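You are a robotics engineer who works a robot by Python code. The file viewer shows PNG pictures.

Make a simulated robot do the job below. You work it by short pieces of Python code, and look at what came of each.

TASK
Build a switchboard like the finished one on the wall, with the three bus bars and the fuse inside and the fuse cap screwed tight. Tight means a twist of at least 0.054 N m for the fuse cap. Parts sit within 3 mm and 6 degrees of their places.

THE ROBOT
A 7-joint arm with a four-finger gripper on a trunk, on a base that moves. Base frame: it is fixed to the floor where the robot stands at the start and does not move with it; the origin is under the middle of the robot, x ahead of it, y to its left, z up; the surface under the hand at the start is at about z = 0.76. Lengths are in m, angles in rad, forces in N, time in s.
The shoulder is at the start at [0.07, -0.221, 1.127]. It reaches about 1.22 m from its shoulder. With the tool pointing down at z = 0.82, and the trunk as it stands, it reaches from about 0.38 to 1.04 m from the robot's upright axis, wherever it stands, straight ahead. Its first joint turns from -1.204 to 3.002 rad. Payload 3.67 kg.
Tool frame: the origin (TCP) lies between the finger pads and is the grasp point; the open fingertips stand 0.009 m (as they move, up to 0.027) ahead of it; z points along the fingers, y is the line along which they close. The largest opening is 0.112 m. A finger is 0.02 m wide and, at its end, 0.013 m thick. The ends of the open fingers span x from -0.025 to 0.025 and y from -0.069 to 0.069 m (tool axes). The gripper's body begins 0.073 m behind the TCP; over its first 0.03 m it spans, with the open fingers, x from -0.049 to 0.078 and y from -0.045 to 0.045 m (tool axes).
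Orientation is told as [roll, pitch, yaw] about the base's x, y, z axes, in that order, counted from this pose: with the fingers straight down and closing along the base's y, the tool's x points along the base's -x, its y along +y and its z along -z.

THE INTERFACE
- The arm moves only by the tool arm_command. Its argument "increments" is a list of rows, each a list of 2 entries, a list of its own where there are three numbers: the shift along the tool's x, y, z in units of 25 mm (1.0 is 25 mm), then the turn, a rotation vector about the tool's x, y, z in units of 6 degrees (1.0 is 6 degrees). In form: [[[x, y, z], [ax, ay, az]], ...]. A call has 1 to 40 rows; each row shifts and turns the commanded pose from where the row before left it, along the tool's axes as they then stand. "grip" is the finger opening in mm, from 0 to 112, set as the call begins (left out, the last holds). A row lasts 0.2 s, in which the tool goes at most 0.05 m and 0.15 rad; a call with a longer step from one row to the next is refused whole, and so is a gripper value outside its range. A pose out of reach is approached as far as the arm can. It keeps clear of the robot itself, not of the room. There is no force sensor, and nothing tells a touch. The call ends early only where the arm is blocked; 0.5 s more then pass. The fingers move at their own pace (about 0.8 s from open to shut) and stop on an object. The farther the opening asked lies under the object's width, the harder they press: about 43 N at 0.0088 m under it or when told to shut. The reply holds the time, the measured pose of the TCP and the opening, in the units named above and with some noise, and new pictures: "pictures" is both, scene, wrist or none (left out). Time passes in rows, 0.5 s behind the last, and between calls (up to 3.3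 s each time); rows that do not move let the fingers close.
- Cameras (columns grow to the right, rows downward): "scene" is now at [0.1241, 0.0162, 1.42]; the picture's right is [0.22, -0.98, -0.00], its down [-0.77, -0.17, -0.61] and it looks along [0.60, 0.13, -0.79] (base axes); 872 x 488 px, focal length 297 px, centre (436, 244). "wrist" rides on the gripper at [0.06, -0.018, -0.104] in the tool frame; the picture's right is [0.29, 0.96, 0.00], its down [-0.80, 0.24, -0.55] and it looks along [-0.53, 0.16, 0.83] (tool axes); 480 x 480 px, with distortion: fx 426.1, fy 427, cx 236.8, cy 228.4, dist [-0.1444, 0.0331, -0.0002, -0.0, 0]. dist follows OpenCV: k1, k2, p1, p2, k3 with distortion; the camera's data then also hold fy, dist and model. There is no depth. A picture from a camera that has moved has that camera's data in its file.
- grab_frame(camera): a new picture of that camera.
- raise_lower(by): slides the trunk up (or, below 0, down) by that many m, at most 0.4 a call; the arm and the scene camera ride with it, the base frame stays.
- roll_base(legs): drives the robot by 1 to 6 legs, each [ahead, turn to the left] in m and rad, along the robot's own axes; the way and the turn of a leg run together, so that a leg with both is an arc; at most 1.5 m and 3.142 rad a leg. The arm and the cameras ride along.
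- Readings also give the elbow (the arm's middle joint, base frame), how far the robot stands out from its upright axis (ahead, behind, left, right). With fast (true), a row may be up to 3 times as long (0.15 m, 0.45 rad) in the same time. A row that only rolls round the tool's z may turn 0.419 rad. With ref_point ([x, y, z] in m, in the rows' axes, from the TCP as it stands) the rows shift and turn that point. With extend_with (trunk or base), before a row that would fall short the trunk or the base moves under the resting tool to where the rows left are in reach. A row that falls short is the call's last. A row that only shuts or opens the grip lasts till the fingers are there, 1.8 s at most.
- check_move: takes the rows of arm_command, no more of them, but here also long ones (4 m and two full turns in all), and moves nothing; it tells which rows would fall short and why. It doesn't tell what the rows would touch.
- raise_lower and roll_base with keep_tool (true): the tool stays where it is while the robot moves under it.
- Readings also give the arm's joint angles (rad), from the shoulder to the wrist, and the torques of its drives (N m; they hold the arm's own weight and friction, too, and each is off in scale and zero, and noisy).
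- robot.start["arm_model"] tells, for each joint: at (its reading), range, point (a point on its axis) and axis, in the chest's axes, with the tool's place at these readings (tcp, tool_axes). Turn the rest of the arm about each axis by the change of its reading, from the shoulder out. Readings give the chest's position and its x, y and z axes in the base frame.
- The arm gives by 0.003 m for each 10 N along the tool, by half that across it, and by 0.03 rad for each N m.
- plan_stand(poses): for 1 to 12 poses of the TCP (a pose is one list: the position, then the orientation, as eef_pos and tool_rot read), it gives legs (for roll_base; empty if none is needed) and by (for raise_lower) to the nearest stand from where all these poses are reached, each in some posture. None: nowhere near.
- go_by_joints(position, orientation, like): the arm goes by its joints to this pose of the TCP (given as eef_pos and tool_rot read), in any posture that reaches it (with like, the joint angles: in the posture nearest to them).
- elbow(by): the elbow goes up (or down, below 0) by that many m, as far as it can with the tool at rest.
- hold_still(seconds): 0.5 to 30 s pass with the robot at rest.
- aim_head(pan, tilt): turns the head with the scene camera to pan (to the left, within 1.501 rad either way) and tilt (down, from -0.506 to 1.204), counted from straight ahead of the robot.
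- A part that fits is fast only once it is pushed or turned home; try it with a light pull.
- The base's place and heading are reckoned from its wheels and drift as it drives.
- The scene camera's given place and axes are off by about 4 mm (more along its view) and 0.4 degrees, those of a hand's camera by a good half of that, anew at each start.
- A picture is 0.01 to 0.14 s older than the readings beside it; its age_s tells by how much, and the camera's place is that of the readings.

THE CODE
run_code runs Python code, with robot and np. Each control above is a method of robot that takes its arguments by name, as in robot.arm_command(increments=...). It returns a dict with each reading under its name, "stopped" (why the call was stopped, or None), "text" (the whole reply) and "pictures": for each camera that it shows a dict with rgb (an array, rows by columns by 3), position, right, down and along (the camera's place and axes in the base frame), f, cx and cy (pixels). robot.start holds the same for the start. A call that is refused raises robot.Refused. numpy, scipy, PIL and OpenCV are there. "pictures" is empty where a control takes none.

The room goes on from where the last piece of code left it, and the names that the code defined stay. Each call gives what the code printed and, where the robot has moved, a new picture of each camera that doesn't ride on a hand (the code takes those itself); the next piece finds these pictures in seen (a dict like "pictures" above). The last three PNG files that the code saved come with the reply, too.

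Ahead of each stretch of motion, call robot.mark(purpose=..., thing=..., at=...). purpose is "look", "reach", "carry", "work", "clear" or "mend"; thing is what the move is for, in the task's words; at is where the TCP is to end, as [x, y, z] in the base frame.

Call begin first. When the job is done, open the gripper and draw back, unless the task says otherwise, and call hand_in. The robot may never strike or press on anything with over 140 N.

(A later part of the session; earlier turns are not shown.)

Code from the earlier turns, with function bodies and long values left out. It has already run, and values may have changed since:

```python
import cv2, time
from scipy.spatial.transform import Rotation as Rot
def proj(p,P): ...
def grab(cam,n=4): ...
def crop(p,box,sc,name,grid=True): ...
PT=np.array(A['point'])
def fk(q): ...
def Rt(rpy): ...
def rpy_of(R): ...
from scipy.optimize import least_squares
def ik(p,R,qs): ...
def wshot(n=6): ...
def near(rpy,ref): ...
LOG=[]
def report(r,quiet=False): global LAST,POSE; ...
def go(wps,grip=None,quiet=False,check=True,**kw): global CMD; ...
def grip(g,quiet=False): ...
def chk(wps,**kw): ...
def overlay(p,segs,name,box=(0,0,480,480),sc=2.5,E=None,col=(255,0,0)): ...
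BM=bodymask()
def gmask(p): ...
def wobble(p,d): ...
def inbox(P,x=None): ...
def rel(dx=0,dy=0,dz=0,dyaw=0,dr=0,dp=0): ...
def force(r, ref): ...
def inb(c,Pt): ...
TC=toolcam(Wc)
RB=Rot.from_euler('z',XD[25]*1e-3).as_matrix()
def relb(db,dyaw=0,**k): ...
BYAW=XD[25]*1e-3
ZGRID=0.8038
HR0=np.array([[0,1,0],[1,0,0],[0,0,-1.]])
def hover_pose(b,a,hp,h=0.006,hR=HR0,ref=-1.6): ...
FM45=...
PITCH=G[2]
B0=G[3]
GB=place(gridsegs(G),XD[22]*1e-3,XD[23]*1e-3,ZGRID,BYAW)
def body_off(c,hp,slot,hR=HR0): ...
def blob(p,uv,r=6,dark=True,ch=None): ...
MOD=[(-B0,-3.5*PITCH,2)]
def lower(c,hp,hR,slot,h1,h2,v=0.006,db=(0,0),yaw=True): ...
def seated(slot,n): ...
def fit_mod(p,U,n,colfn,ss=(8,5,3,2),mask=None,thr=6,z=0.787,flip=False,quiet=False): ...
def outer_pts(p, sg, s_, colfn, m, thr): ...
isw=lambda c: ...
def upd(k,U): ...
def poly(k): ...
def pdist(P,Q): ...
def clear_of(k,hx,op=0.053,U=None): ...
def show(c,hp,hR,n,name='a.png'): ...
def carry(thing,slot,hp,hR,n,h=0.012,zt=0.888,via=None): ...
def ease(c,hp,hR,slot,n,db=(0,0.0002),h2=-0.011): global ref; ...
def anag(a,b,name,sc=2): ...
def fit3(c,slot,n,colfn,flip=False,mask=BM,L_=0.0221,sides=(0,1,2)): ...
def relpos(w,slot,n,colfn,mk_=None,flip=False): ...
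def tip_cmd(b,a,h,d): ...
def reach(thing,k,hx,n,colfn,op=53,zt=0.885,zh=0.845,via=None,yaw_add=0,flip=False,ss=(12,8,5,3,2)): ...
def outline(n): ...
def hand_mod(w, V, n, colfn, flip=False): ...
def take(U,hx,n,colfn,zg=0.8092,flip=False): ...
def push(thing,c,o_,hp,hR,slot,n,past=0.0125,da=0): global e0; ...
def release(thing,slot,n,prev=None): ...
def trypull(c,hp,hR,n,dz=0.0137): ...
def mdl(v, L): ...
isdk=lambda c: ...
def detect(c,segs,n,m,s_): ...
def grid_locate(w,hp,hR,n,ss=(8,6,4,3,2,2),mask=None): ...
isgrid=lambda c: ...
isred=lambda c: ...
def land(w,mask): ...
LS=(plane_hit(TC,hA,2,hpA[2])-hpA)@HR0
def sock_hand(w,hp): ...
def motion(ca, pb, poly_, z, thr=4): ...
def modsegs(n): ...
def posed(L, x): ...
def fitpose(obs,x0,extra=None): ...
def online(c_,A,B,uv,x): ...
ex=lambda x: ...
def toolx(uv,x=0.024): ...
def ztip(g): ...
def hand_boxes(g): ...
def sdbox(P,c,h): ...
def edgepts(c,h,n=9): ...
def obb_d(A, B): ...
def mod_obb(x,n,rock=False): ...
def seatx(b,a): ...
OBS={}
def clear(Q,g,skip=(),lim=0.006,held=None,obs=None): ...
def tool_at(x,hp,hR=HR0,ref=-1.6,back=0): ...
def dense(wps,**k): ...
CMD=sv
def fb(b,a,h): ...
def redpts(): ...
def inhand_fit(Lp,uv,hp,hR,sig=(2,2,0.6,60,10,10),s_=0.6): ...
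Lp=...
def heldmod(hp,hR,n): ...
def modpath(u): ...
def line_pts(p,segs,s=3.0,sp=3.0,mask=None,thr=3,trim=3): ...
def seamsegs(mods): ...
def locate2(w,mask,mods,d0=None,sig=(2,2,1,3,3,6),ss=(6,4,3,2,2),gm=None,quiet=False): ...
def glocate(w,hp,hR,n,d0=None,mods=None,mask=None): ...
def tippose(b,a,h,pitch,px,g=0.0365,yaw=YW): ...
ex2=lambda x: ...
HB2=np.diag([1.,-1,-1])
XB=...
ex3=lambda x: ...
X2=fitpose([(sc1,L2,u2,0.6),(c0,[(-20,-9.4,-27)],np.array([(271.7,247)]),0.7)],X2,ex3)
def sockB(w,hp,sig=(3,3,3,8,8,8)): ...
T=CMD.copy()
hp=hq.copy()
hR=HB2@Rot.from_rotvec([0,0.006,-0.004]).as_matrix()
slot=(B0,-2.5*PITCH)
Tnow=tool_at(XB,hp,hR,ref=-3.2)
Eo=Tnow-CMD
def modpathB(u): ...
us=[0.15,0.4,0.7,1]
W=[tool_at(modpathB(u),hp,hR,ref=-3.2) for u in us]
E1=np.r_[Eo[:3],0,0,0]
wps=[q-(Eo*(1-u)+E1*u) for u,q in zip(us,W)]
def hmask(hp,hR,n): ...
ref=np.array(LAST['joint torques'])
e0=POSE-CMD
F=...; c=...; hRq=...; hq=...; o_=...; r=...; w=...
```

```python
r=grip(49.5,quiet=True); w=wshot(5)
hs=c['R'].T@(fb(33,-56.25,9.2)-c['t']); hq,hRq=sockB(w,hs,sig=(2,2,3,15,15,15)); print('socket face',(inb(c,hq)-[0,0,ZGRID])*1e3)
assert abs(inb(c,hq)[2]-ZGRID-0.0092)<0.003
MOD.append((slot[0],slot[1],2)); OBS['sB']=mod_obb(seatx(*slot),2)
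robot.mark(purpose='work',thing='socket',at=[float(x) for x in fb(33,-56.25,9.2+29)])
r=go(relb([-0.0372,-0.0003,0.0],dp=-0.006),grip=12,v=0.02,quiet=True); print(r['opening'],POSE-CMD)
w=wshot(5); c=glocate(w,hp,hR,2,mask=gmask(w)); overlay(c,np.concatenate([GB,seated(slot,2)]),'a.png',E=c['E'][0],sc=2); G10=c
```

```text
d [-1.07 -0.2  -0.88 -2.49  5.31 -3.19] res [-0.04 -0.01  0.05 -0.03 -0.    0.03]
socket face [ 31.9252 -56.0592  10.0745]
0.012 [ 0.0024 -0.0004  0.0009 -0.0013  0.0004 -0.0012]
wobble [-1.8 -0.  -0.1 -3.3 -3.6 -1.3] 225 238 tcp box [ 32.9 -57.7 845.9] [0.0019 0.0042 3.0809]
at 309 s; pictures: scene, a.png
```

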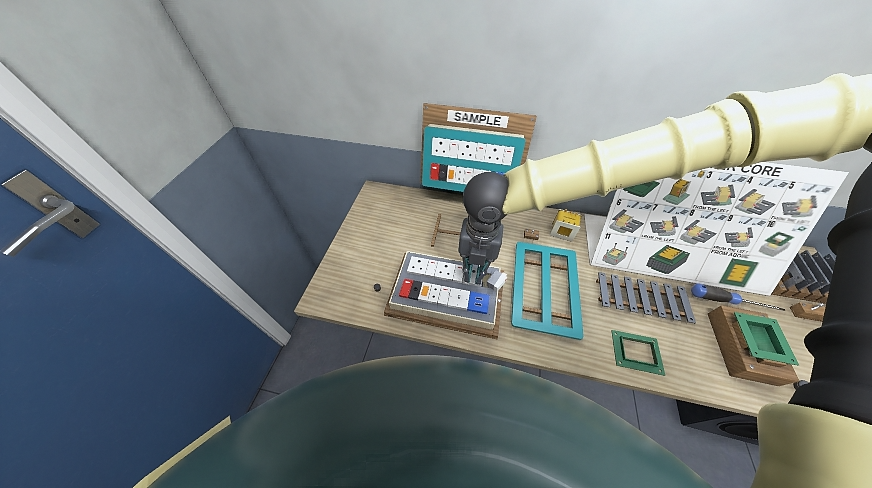

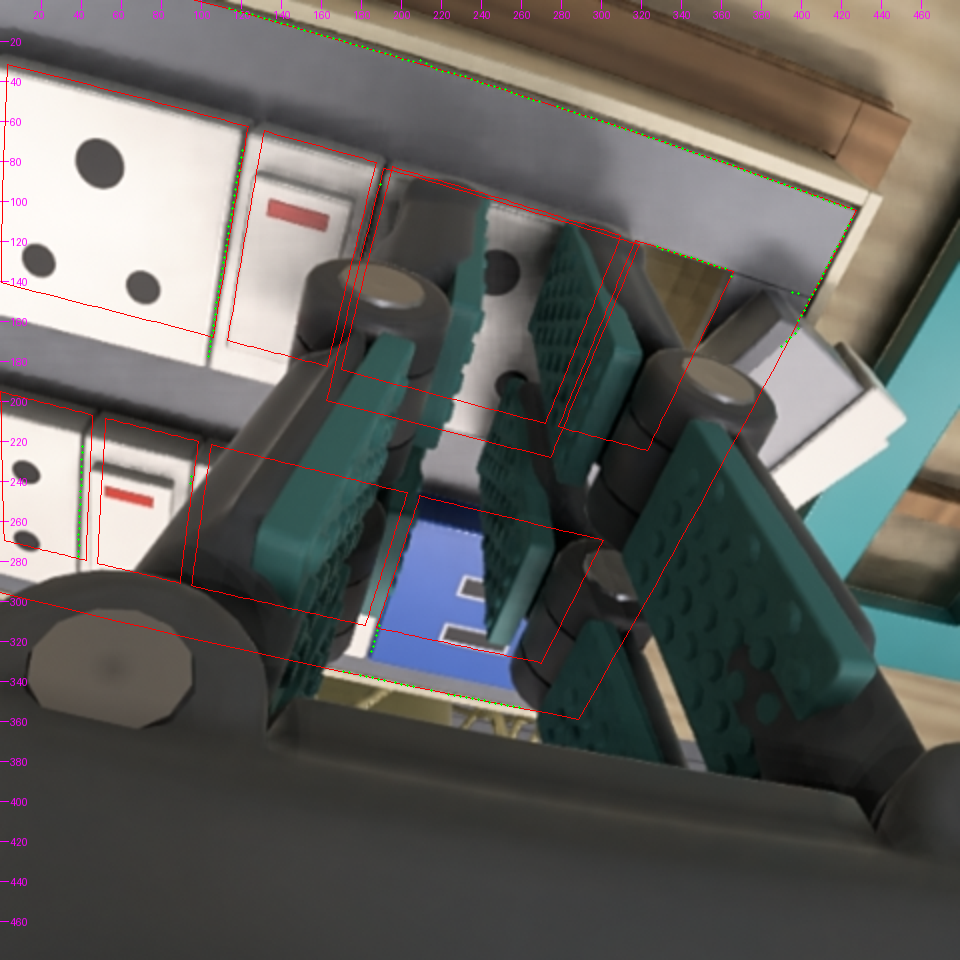

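```python
S7=grab('scene',8); crop(S7,(470,255,520,300),22,'b.png'); crop(G10,(335,120,470,270),8,'a.png')
```

```text
at 309 s; pictures: b.png, a.png
```

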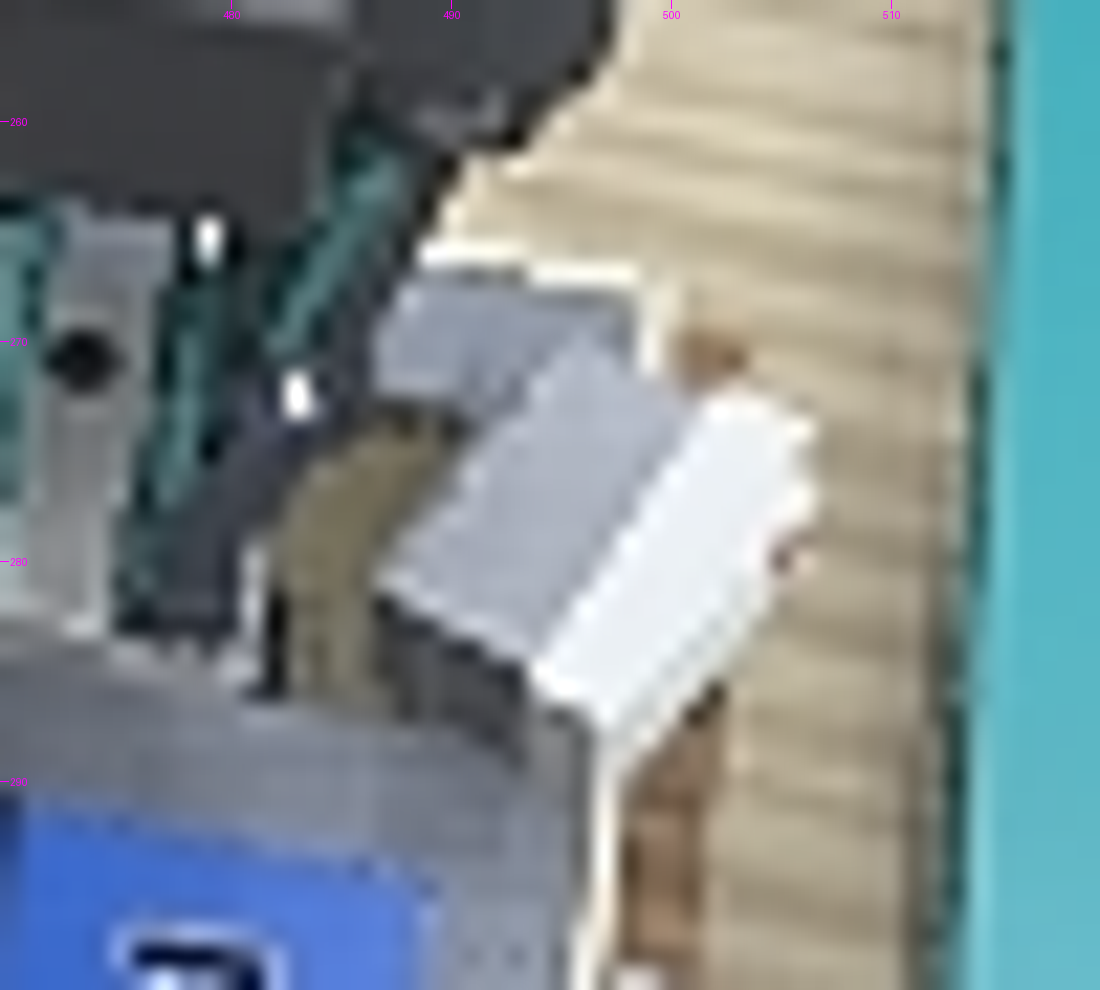

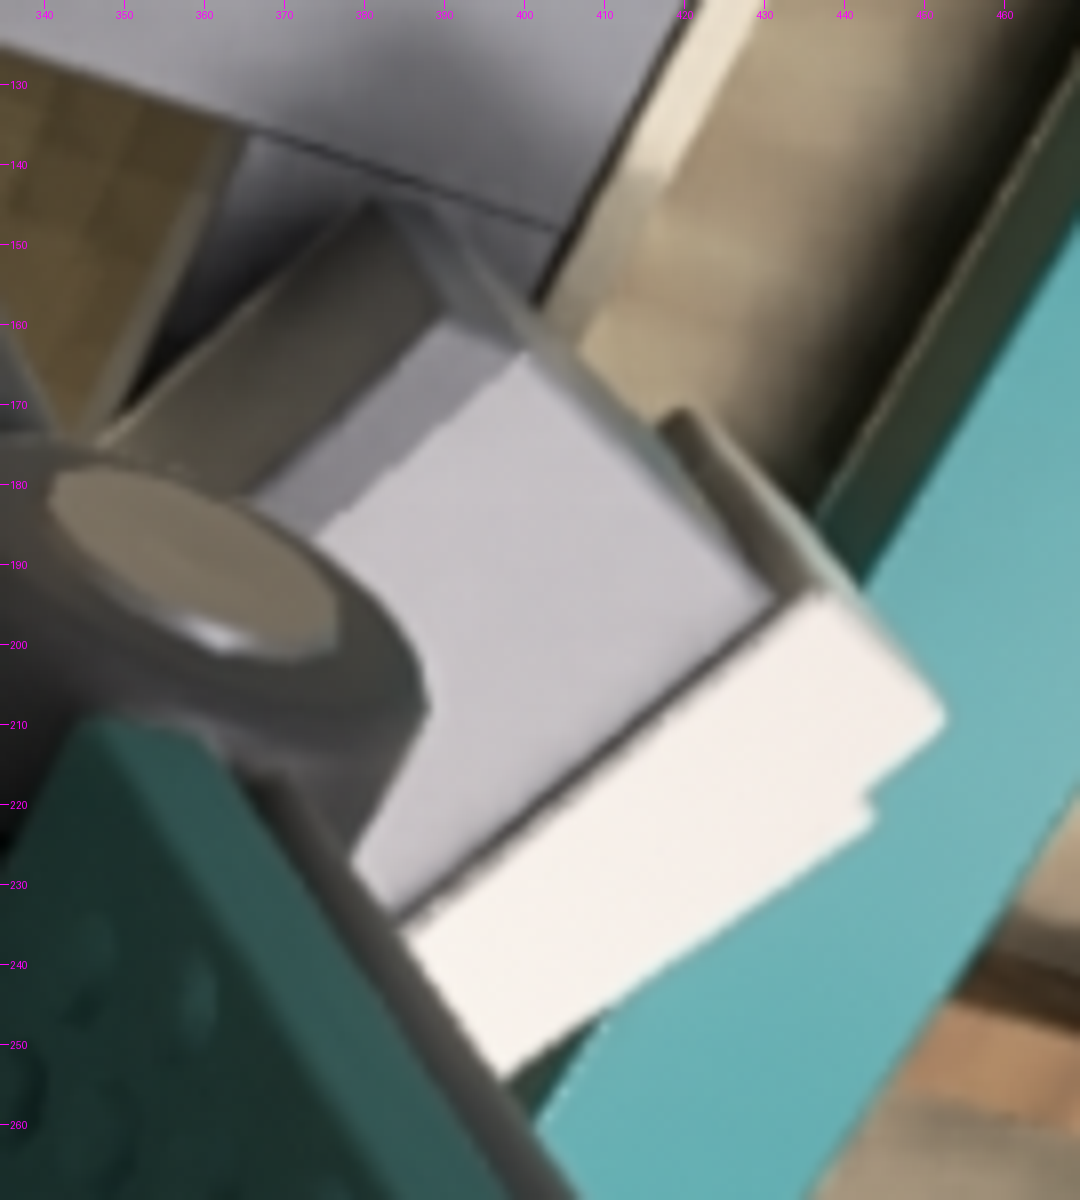

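```python
sc2=dict(S7); sc2['cx']=S7['cx']+1.65; sc2['cy']=S7['cy']-1.15
Lw=[(22.3,10.9,-0.2),(22.3,10.9,-8.8),(22.3,-10.9,-8.8),(20,9.4,-9)]; uw=np.array([(453,209),(437,193),(420.5,170),(431.5,194.5)])
ex4=lambda x:np.array([(inbox(posed([0,-0.0111,-0.009],x))[2]-ZGRID)*1e3/0.5,(Rot.from_rotvec(x[3:]).as_matrix()[2,0])*200,online(G10,(-22.5,11,-9),(22.5,11,-9),(385,236),x)/0.7,online(G10,(20,9.4,-9),(20,9.4,-25),(400.5,163.5),x)/0.7])
X2=fitpose([(G10,Lw,uw,0.7),(sc2,[(-22.5,11.1,-9),(-22.5,11.1,0),(-20,9.4,-26),(20,9.4,-26),(22.5,11.1,0)],np.array([(493.3,285.3),(497,287.5),(486.5,280.7),(495.8,269.3),(506.8,273.8)]),0.6)],X2,ex4)
print(Rot.from_rotvec(X2[3:]).as_euler('xyz',degrees=True),'com',inbox(posed([0,0,-0.012],X2))*1e3)
print((inbox(posed(modsegs(1)[:,0],X2))-[0,0,ZGRID]).round(4)[[0,1,2,3,4,5,6,7,16,17,18,19]]*1e3)
OBS['s2']=mod_obb(X2,1,True); overlay(G10,posed(modsegs(1),X2),'a.png',box=(320,120,470,290),sc=7,col=(0,255,0))
q=np.r_[fb(33,-56.5,9.2+29),0,0,BYAW-np.pi]; print(clear(q,0.012,lim=0.012))
```

```text
pose [  23.9 -124.8   11.9] [ 81.7 -17.1 -19.3] sd [0.2 0.3 0.4 0.9 0.5 0.5] res [-0.6 -0.8  1.6 -0.  -0.1  0.1 -0.4  1.  -0.5 -0.3 -0.8 -0.9  0.9  1.3 -0.5  0.6 -1.4 -0.9 -0.4  0.   0.1 -0. ]
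[ 82.9903  -0.0054 -23.6117] com [  28.6733 -113.843   814.2428]
[[   2.7 -117.     0.9]
 [  44.  -135.     0.9]
 [  45.1 -132.5   22.9]
 [   3.8 -114.5   22.9]
 [   6.3 -108.8   -0.2]
 [  47.6 -126.8   -0.2]
 [  48.6 -124.3   21.8]
 [   7.4 -106.3   21.8]
 [  15.9  -93.2   -0.7]
 [  52.5 -109.3   -0.7]
 [  53.4 -107.2   17.9]
 [  16.8  -91.1   17.9]]
{'sw22': (np.float64(3.6), ('f', -1, -1), 0), 'box': (np.float64(9.5), ('f', 1, 1), 0), 'sB': (np.float64(0.3), ('f', 1, 1), 0)}
at 309 s; pictures: a.png
```

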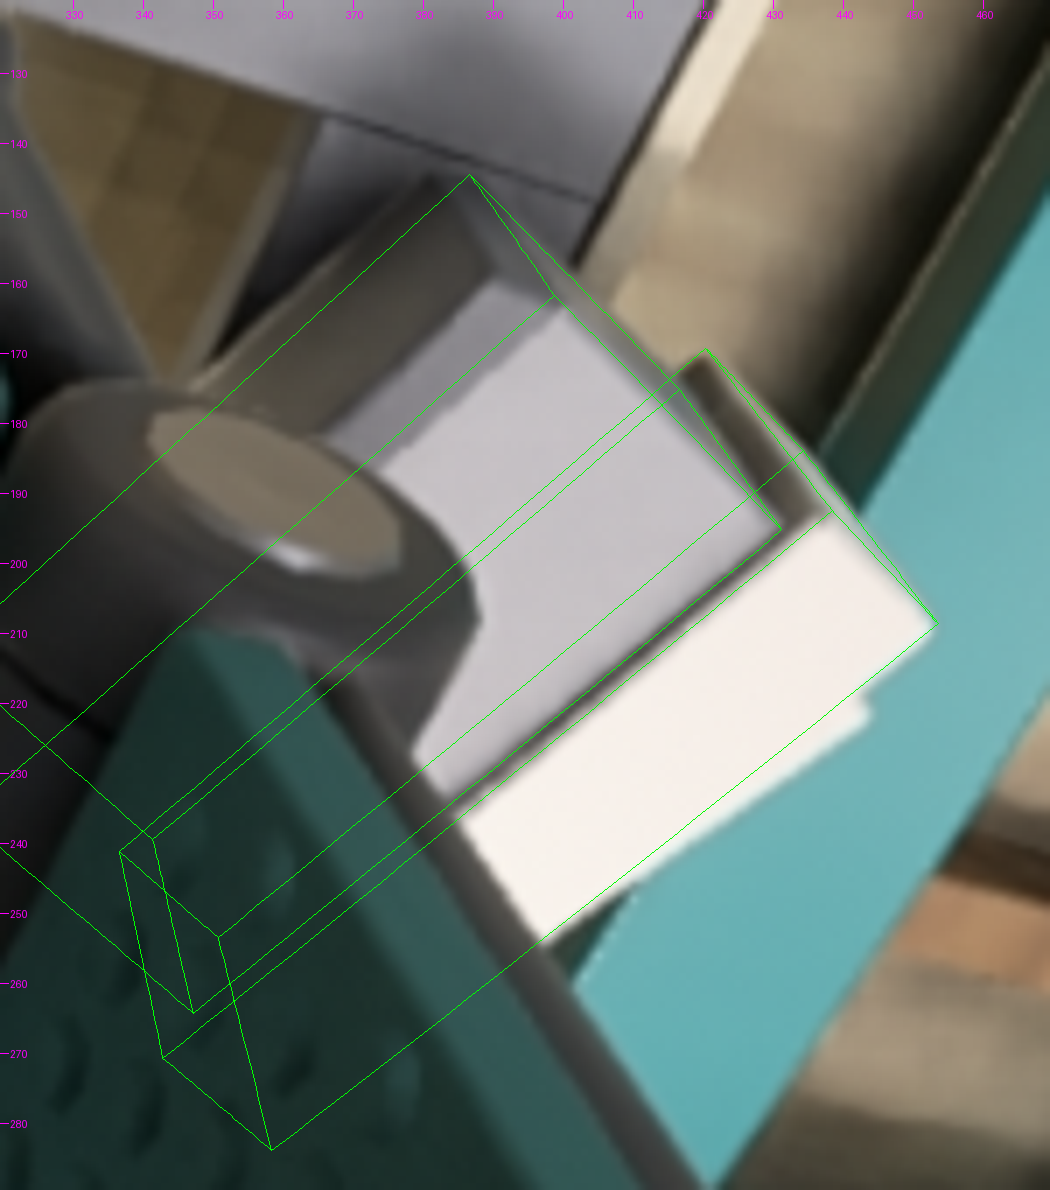

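```python
ref=np.array(LAST['joint torques']); e0=POSE-CMD
r=go([relb([0,0.0007,-0.003]),relb([0,0.0007,-0.0152])],v=0.009,blend=0.001,quiet=True); print('derr',((POSE-CMD-e0)*1e3).round(1),'F',force(r,ref),POSE,r['opening'])
w=wshot(4); c=glocate(w,hp,hR,2,mask=gmask(w),d0=G10['d']); print((inb(c,[0,0,0.0289])-[0,0,ZGRID])*1e3)
robot.mark(purpose='clear',thing='socket',at=[float(x) for x in POSE[:3]+[0,0,0.01]])
r=go(rel(dz=0.021),v=0.009,quiet=True); print(POSE)
w=wshot(6); G11=glocate(w,hp,hR,1,mask=gmask(w),d0=c['d']); overlay(G11,np.concatenate([seated((b,a),n) for b,a,n in MOD]+[posed(modsegs(1),X2)]),'a.png',sc=2)
```

```text
derr [ 0.7  1.3 10.4  0.6  3.8  0.7] F [ 1.11 -3.45 30.46  0.05  0.05 -0.01] [ 0.6093  0.4064  0.8412 -0.0006  0.0042 -3.2004] 0.0118
wobble [-2.3 -0.3  0.7 -4.2 -3.9 -2.3] 222 240 tcp box [ 33.1 -56.2 842. ] [0.0033 0.0083 3.0805]
[ 33.3564 -56.314    9.2906]
[ 0.6085  0.4058  0.8528 -0.0025 -0.0014 -3.2003]
wobble [-3.   0.1 -0.2 -3.7 -7.2 -1.5] 214 231 tcp box [ 32.4 -56.3 852.7] [0.0007 0.006  3.0814]
at 311 s; pictures: scene, a.png
```

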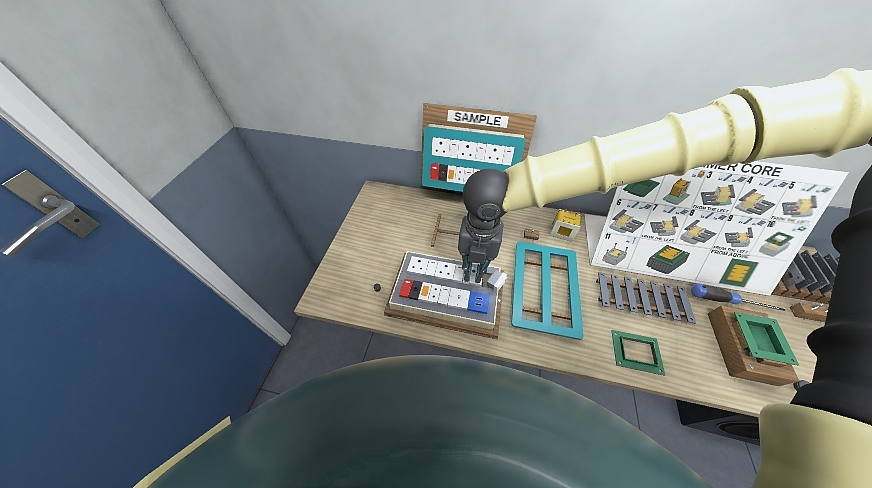

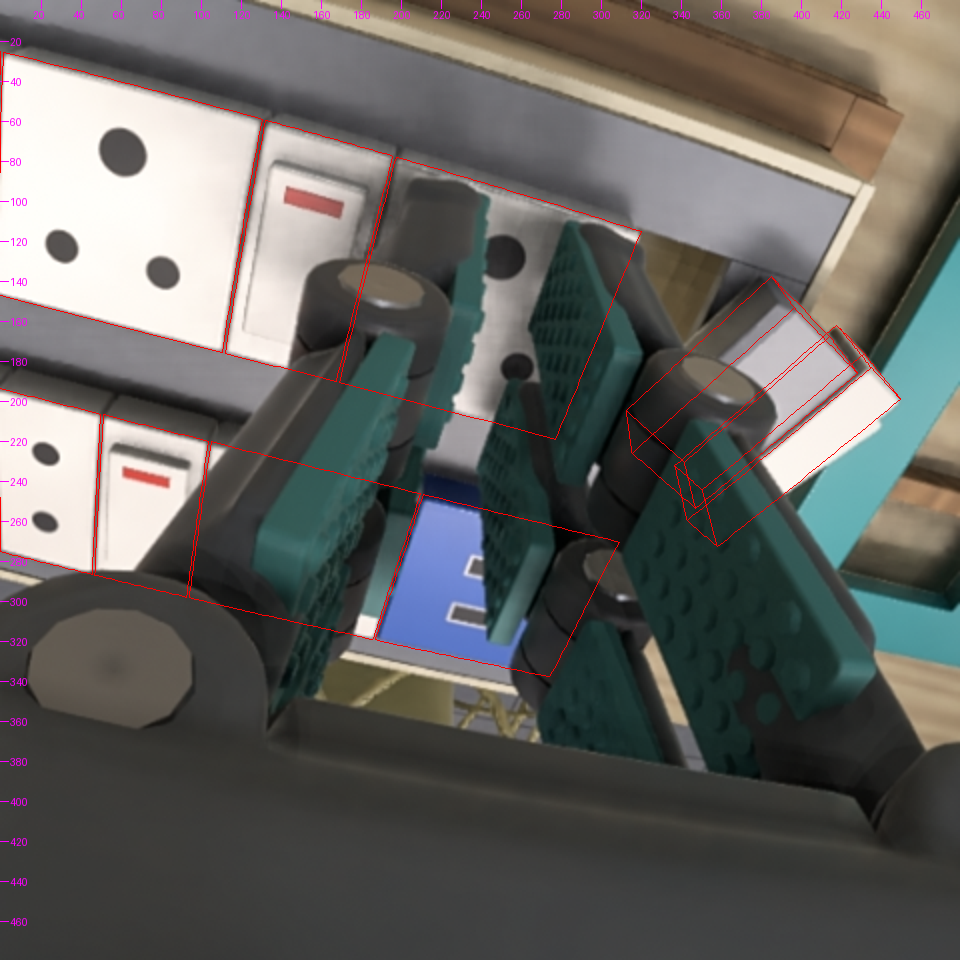

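```python
eul=Rot.from_rotvec(X2[3:]).as_euler('xyz'); X2c=X2.copy(); X2c[3:]=Rot.from_euler('xyz',[eul[0],0,eul[2]]).as_rotvec()
hp2=np.array([-0.018,0,0.0225])
TG=tool_at(X2c,hp2,ref=-2.0); TH=tool_at(X2c,hp2,ref=-2.0,back=0.025); print(TG,TH); print(clear(TG,0.052,lim=0.03))
up=rel(dz=0.035); mid=TH.copy(); mid[2]+=0.035; 
m0=np.r_[0.5*(up[:2]+mid[:2]),0.895,0.5*(up[3:]+mid[3:])]
Q=dense([up,m0,mid,TH],blend=0.03); print(len(Q)//3,clear(Q[3:],0.052,lim=0.015)); Q=chk([up,m0,mid,TH,TG],blend=0.03)
print({k:LAST[k] for k in('chest position','chest axes','elbow','trunk travel left (down, up)')})
```

```text
[ 0.5852  0.3194  0.8363  0.      1.4485 -2.0451] [ 0.5739  0.2973  0.8394  0.      1.4485 -2.0451]
{'usb': (np.float64(3.2), ('f', -1, -1), 0), 'box': (np.float64(4.3), ('f', -1, -1), 0), 's2': (np.float64(3.5), ('f', 1, -1), 0), 'cover': (np.float64(18.1), 'blk', 0)}
20 {'s2': (np.float64(8.8), ('f', 1, -1), 0), 'box': (np.float64(10.2), ('f', -1, -1), 56)}
21 {'stopped': None, 'text': 'would fall short: row 8, 9, 10, 11, 12, 13, 14, 15, 16, 17, 18, 19 (row 8: joint 4 at its end (1 is at the shoulder); short by 0.009 m and 0.14 rad; another posture of the arm reaches the last pose; with extend_with the robot looks for a place from which the rows are in reach)', 'would fall short': 'row 8, 9, 10, 11, 12, 13, 14, 15, 16, 17, 18, 19 (row 8: joint 4 at its end (1 is at the shoulder); short by 0.009 m and 0.14 rad; another posture of the arm reaches the last pose; with extend_with the robot looks for a place from which the rows are in reach)', 'pictures': {}}
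{'chest position': [0.1007, 0.4219, 1.1271], 'chest axes': [[0.998, -0.0636, -0.0001], [0.0636, 0.998, 0.0003], [0.0001, -0.0003, 1.0]], 'elbow': [0.6024, -0.0331, 1.2717], 'trunk travel left (down, up)': [-0.575, 0.265]}
at 311 s; pictures: scene
```

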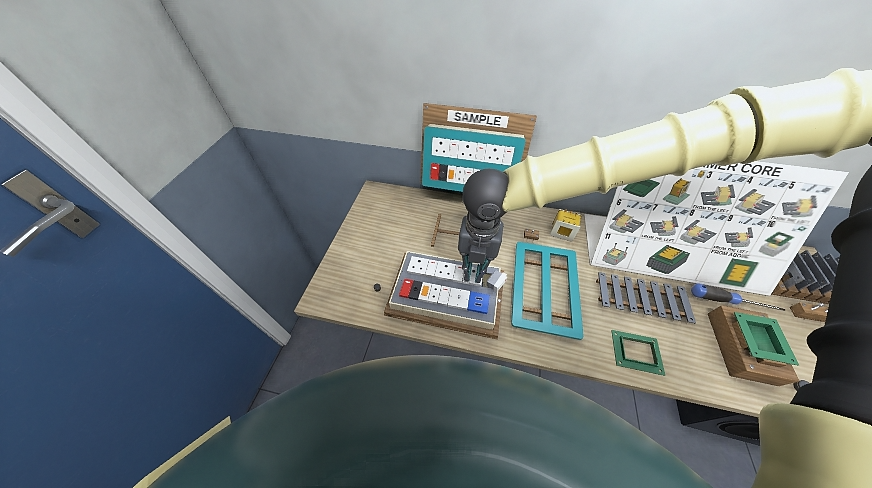

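```python
CP=np.array(LAST['chest position']); CHm=np.array(LAST['chest axes']).T
SH=CP+CHm@PT[1]
def wd(q): return np.linalg.norm(q[:3]-Rt(q[3:])[:,2]*0.2215-SH)
def simik(Q,q=None):
    q=np.array(LAST['joint angles']) if q is None else q; out=[]
    for x in Q:
        q,e1,e2=ik(CHm.T@(x[:3]-CP),CHm.T@Rt(x[3:]),q); out.append(np.r_[q,e1,e2,CP+CHm@fk(q)[2][3]])
    return np.array(out)
print(SH,wd(TG),wd(TH),wd(CMD),wd(LOG[-12][0]))
up=rel(dz=0.03,dyaw=0.15)
m1=np.r_[0.615,0.34,0.885,0,0.25,-2.1]; m2=np.r_[0.605,0.305,0.875,0,0.95,-1.85]; m3=np.r_[TH[:3]+[0,-0.003,0.018],0,1.38,-2.0]
wps=[up,m1,m2,m3,TH]; Q=dense(wps,blend=0.05,w=0.148); print([round(wd(q),3) for q in Q[::3]])
print(len(Q)//3,clear(Q[3:],0.052,lim=0.015)); Q=chk(wps+[TG],blend=0.05,w=0.148); print(simik(Q)[::2].round(2))
```

```text
[0.1563 0.1966 1.1271] 0.4275594460563756 0.42141442706429927 0.4991230635490003 0.5159590714493507
[np.float64(0.499), np.float64(0.499), np.float64(0.497), np.float64(0.491), np.float64(0.481), np.float64(0.471), np.float64(0.462), np.float64(0.453), np.float64(0.447), np.float64(0.441), np.float64(0.43), np.float64(0.418), np.float64(0.41), np.float64(0.409), np.float64(0.412), np.float64(0.415), np.float64(0.413), np.float64(0.41), np.float64(0.412), np.float64(0.416), np.float64(0.42)]
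21 {'sw22': (np.float64(12.1), ('f', -1, 1), 0), 's2': (np.float64(5.7), ('f', 1, -1), 0), 'box': (np.float64(10.2), ('f', -1, -1), 59)}
21 {'stopped': None, 'text': 'every row is in reach', 'every row is in reach': '', 'pictures': {}}
[[ 1.91  0.46  1.1   2.25  1.62  1.13  1.7   0.    0.    0.6  -0.03  1.27]
 [ 1.94  0.47  1.12  2.26  1.65  1.15  1.59  0.    0.    0.6  -0.04  1.28]
 [ 1.96  0.51  1.12  2.29  1.61  1.15  1.33  0.    0.    0.58 -0.06  1.29]
 [ 1.96  0.59  1.1   2.34  1.52  1.11  1.05  0.    0.    0.56 -0.09  1.29]
 [ 1.96  0.68  1.09  2.37  1.48  1.04  0.73  0.    0.    0.54 -0.13  1.27]
 [ 1.93  0.83  1.07  2.42  1.39  0.89  0.46  0.    0.    0.49 -0.19  1.24]
 [ 1.86  1.02  1.05  2.45  1.29  0.64  0.26  0.    0.    0.42 -0.25  1.19]
 [ 1.78  1.16  1.    2.44  1.42  0.33 -0.1   0.    0.    0.36 -0.28  1.16]
 [ 1.58  1.26  1.04  2.45  1.4   0.02 -0.25  0.    0.    0.31 -0.3   1.11]
 [ 1.43  1.28  1.04  2.44  1.42 -0.22 -0.38  0.    0.    0.3  -0.3   1.08]
 [ 1.36  1.21  1.06  2.41  1.58 -0.32 -0.57  0.    0.    0.33 -0.29  1.07]]
at 311 s; pictures: scene
```

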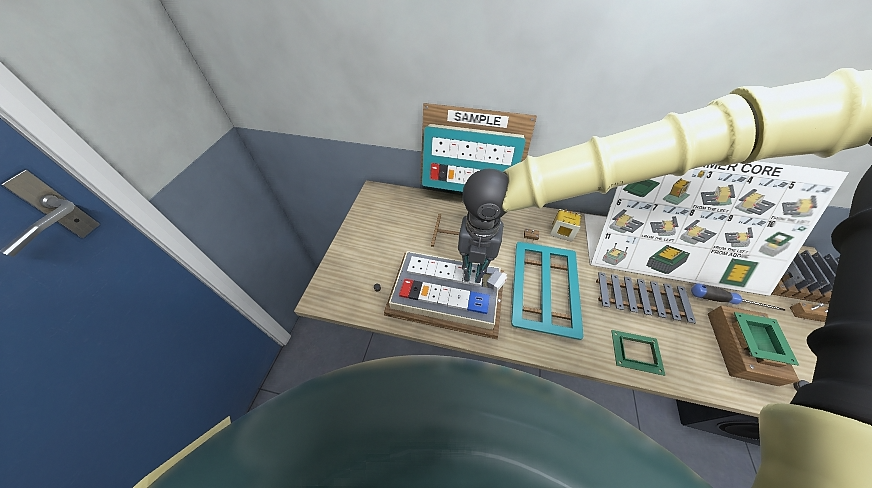

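```python
robot.mark(purpose='mend',thing='white switch',at=[float(x) for x in TG[:3]])
r=go(rel(dz=0.026,dyaw=0.1),quiet=True)
Oz=np.array([0.0015,0,0.002,0,0,0])
r=go([m1,m2,m3,TH+[0,0,0.002,0,0,0]-Oz],blend=0.05,w=0.14,grip=52,vend=(0.015,0.012),quiet=True); print('err',((POSE-CMD)*1e3).round(1),r['joint angles'],r['opening'],r['elbow'])
w=wshot(8); G12=w
overlay(w,np.concatenate([posed(modsegs(1),X2),GB]),'a.png',sc=2,col=(0,255,0)); crop(w,(0,0,480,480),2.5,'b.png')
```

```text
err [  1.5  -0.1   3.6 -10.9   2.  -11.3] [1.14, 1.292, 1.297, 2.424, 1.391, -0.234, -0.421] 0.0522 [0.2835, -0.3024, 1.0454]
at 317 s; pictures: scene, a.png, b.png
```

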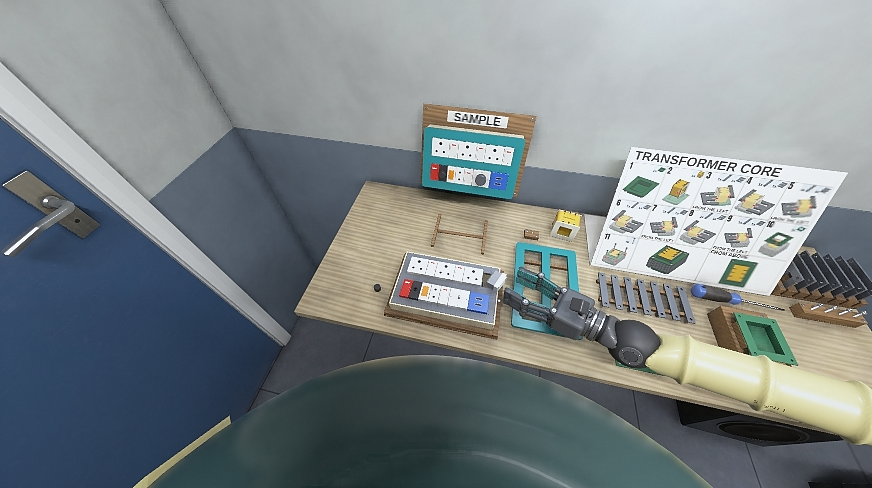

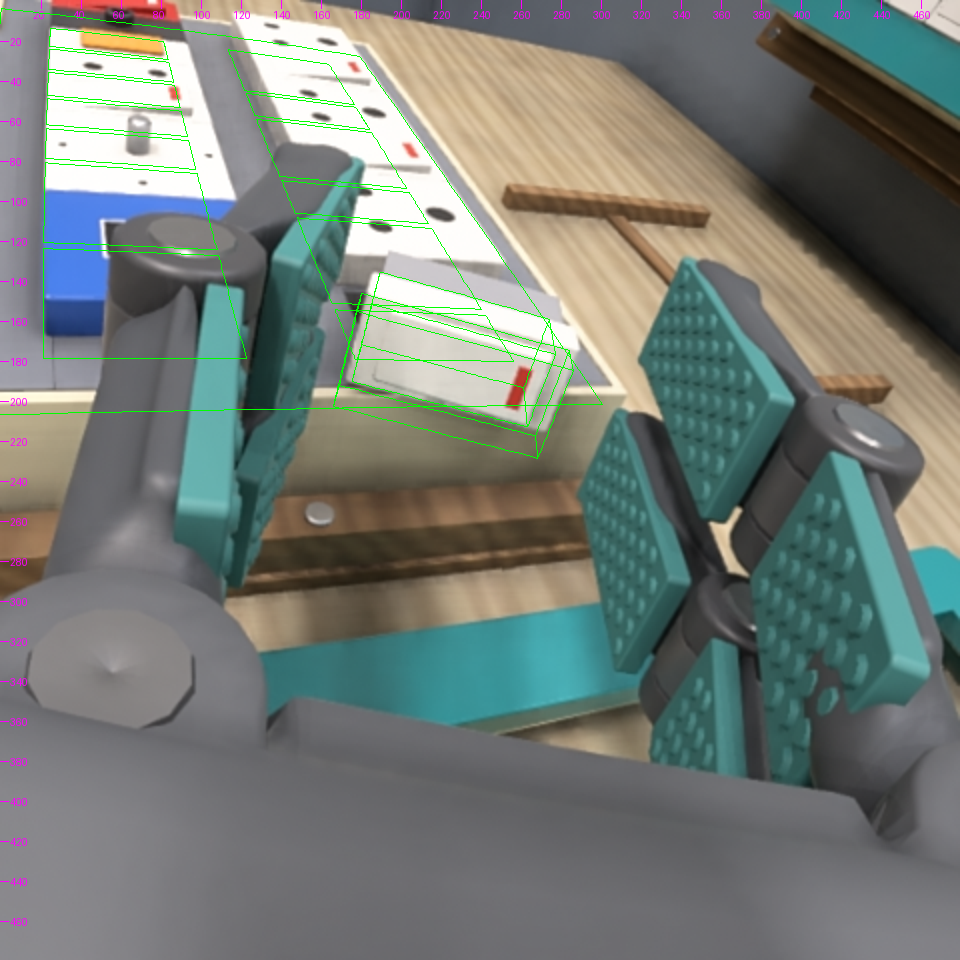

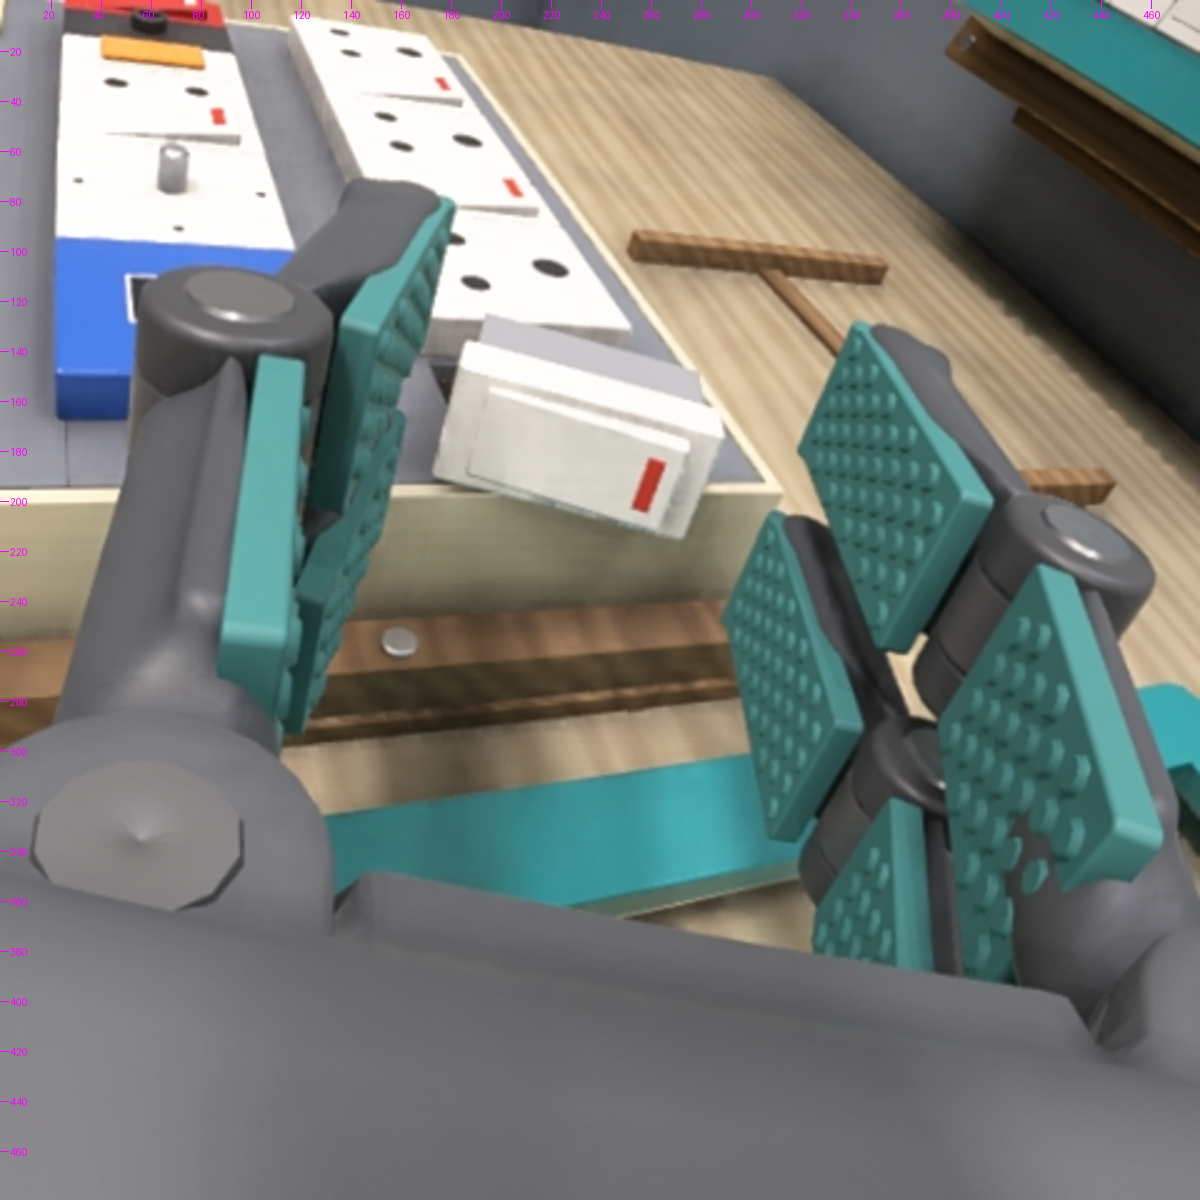

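```python
HsB=posed(LS,seatx(B0,-2.5*PITCH)); HsC=posed(LS,seatx(B0,0.5*PITCH))
pts_=[(fb(-55.5,-101.1,9.2),np.array([22.0,148])),(fb(-55.5,-101.1,0),np.array([22,166.7])),(fb(-55.5,-56.25,9.2),np.array([22,95])),(fb(71.3,-116.6,0),np.array([305,192.5])),(fb(55.5,-78.6,9.2),np.array([252,131])),(fb(-53.6,-116.6,0),np.array([26.5,193.5])),
 (HsB[2],blob(G12,(219.5,106.5),10)),(HsB[1],blob(G12,(189.5,112.5),8)),(HsC[2],blob(G12,(186,55.5),8)),(HsC[1],blob(G12,(160,58),7))]
o=least_squares(lambda d:np.r_[np.concatenate([(proj(wobble(G12,d),P)-uv)/0.5 for P,uv in pts_]),d/(5,5,5,15,15,15)],np.zeros(6)); print(o.x.round(1),o.fun.round(1))
c0=wobble(G12,o.x); print(inbox(c0['t'])*1e3,rpy_of(c0['R']))
crop(G12,(160,110,310,230),9,'a.png'); overlay(c0,np.concatenate([posed(modsegs(1),X2),GB]),'b.png',box=(0,0,320,240),sc=4,col=(0,255,0))
```

```text
[-2.9 -2.8 -1.6 -7.8  1.5 -1.8] [-1.7  1.3 -0.5  2.6 -0.6 -3.6 -2.1 -2.8  2.1 -0.2  1.7 -1.2  0.2  1.2  0.3  1.9  0.6  0.3  0.4  0.7 -0.6 -0.6 -0.3 -0.5  0.1 -0.1]
[   3.5977 -169.3349  839.6885] [ 0.007   1.4428 -2.0405]
at 317 s; pictures: a.png, b.png
```

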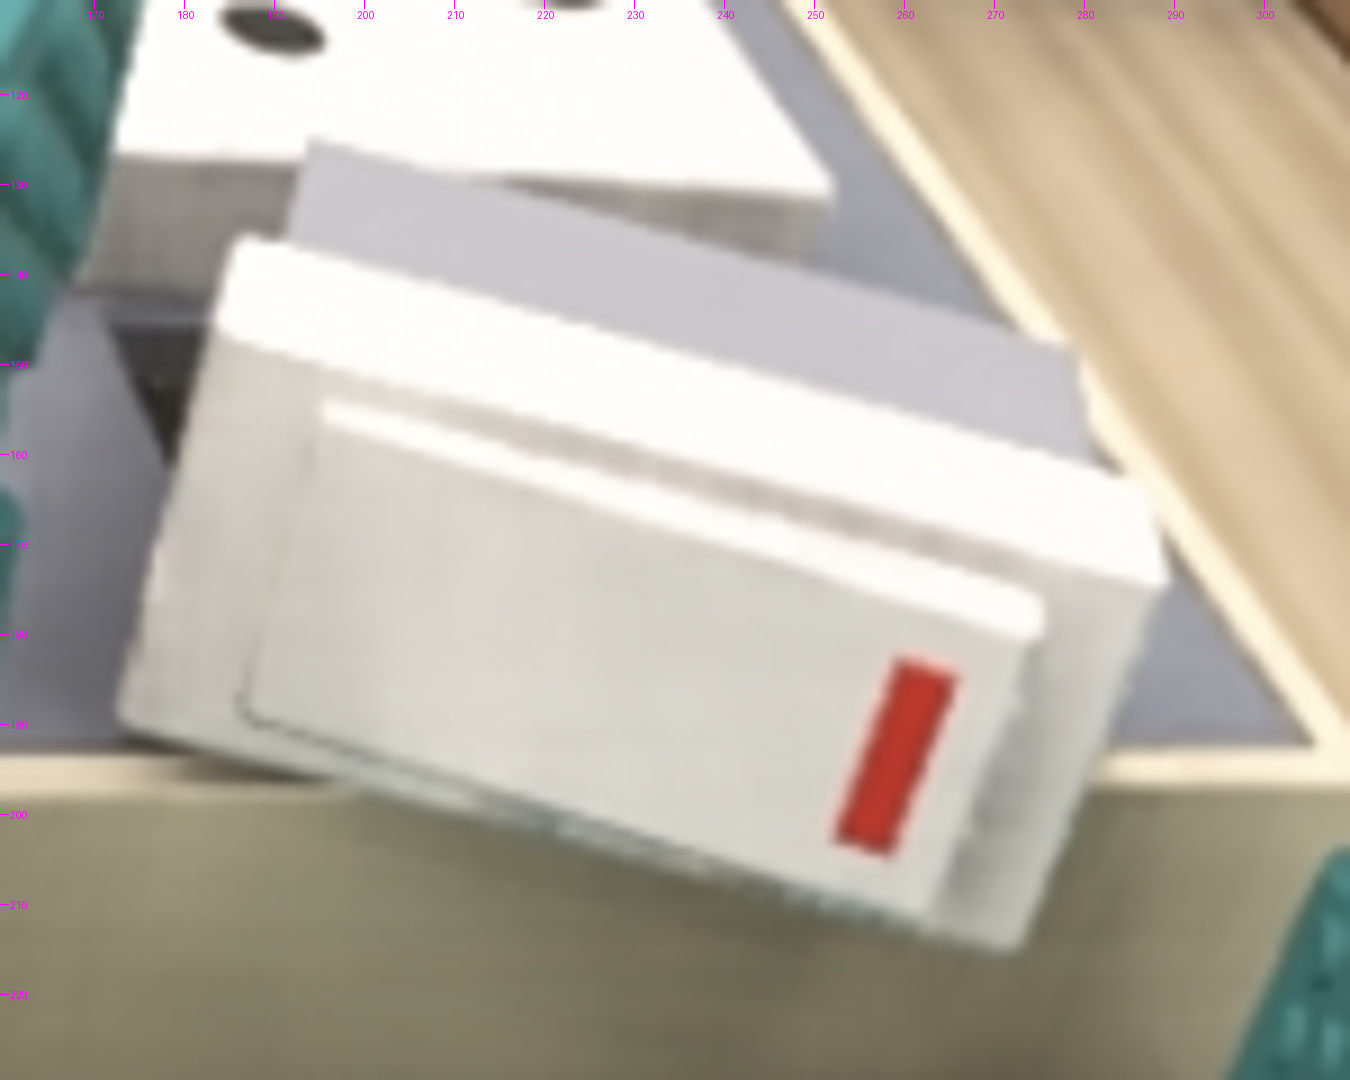

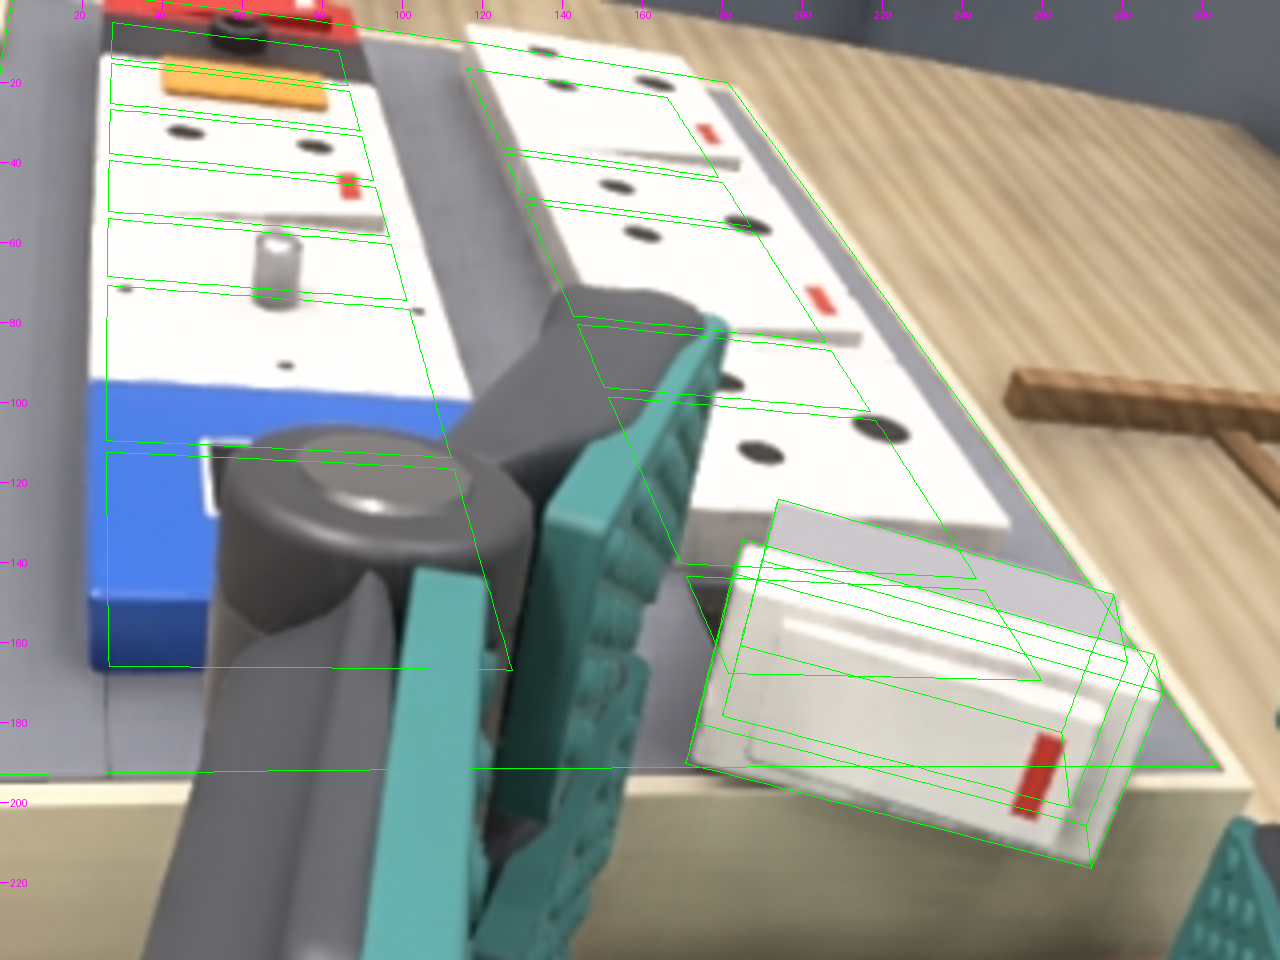

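```python
hp_now=c0['R'].T@(posed([0,0,0],X2)-c0['t']); hR_now=c0['R'].T@RB@Rot.from_rotvec(X2[3:]).as_matrix(); print(hp_now*1e3,Rot.from_matrix(HR0.T@hR_now).as_rotvec()*1e3)
uv7=np.array([(289.3,174.5),(272.5,215.8),(172.3,189.8),(185.8,135.2),(286.5,163.2),(193.7,124.7),(279,148.3)])
hq,hRq=inhand_fit(Lp,uv7,hp_now,hR_now,sig=(2,2,1.0,20,15,15)); print(hq*1e3,Rot.from_matrix(HR0.T@hRq).as_rotvec()*1e3)
hp2=np.array([-0.0175,0,0.0225]); dl=hq-hp2; Rm=c0['R']; print(dl*1e3)
Tt=np.r_[c0['t']+Rm@dl,near(rpy_of(Rm),-2.0)]; print(clear(Tt,0.052,lim=0.008))
assert np.abs(dl[:2]).max()<0.005
Tm=CMD.copy(); Tm[:3]+=Rm@(dl*[1,1,0.3]); T=CMD.copy(); T[:3]+=Rm@(dl-[0,0,0.010])
r=go([Tm,T],v=0.012,blend=0.003,quiet=True); print(POSE-CMD)
w=wshot(6); overlay(dict(TC,rgb=w['rgb']),modsegs(1)@hRq.T+hp2+[0,0,0.010],'a.png',box=(140,120,330,270),sc=7,col=(0,255,0))
```

```text
[-17.5358   0.6177  51.6408] [ 5.6079  2.3417 -0.5036]
d [-0.16  0.01 -0.1  19.32 -3.84  2.88] res [ 0.1 -1.2 -0.6  0.2 -0.4  0.3 -0.1  0.3  1.1  0.6  0.9 -0.1 -1.  -0.2]
[-17.6951   0.6271  51.538 ] [24.9322 -1.5149  2.348 ]
[-0.1951  0.6271 29.038 ]
{'usb': (np.float64(3.2), ('f', -1, -1), 0), 'box': (np.float64(3.6), ('f', -1, -1), 0), 's2': (np.float64(3.5), ('f', -1, -1), 0)}
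[-0.0002  0.0014  0.0022 -0.0269 -0.0003 -0.0258]
at 318 s; pictures: scene, a.png
```

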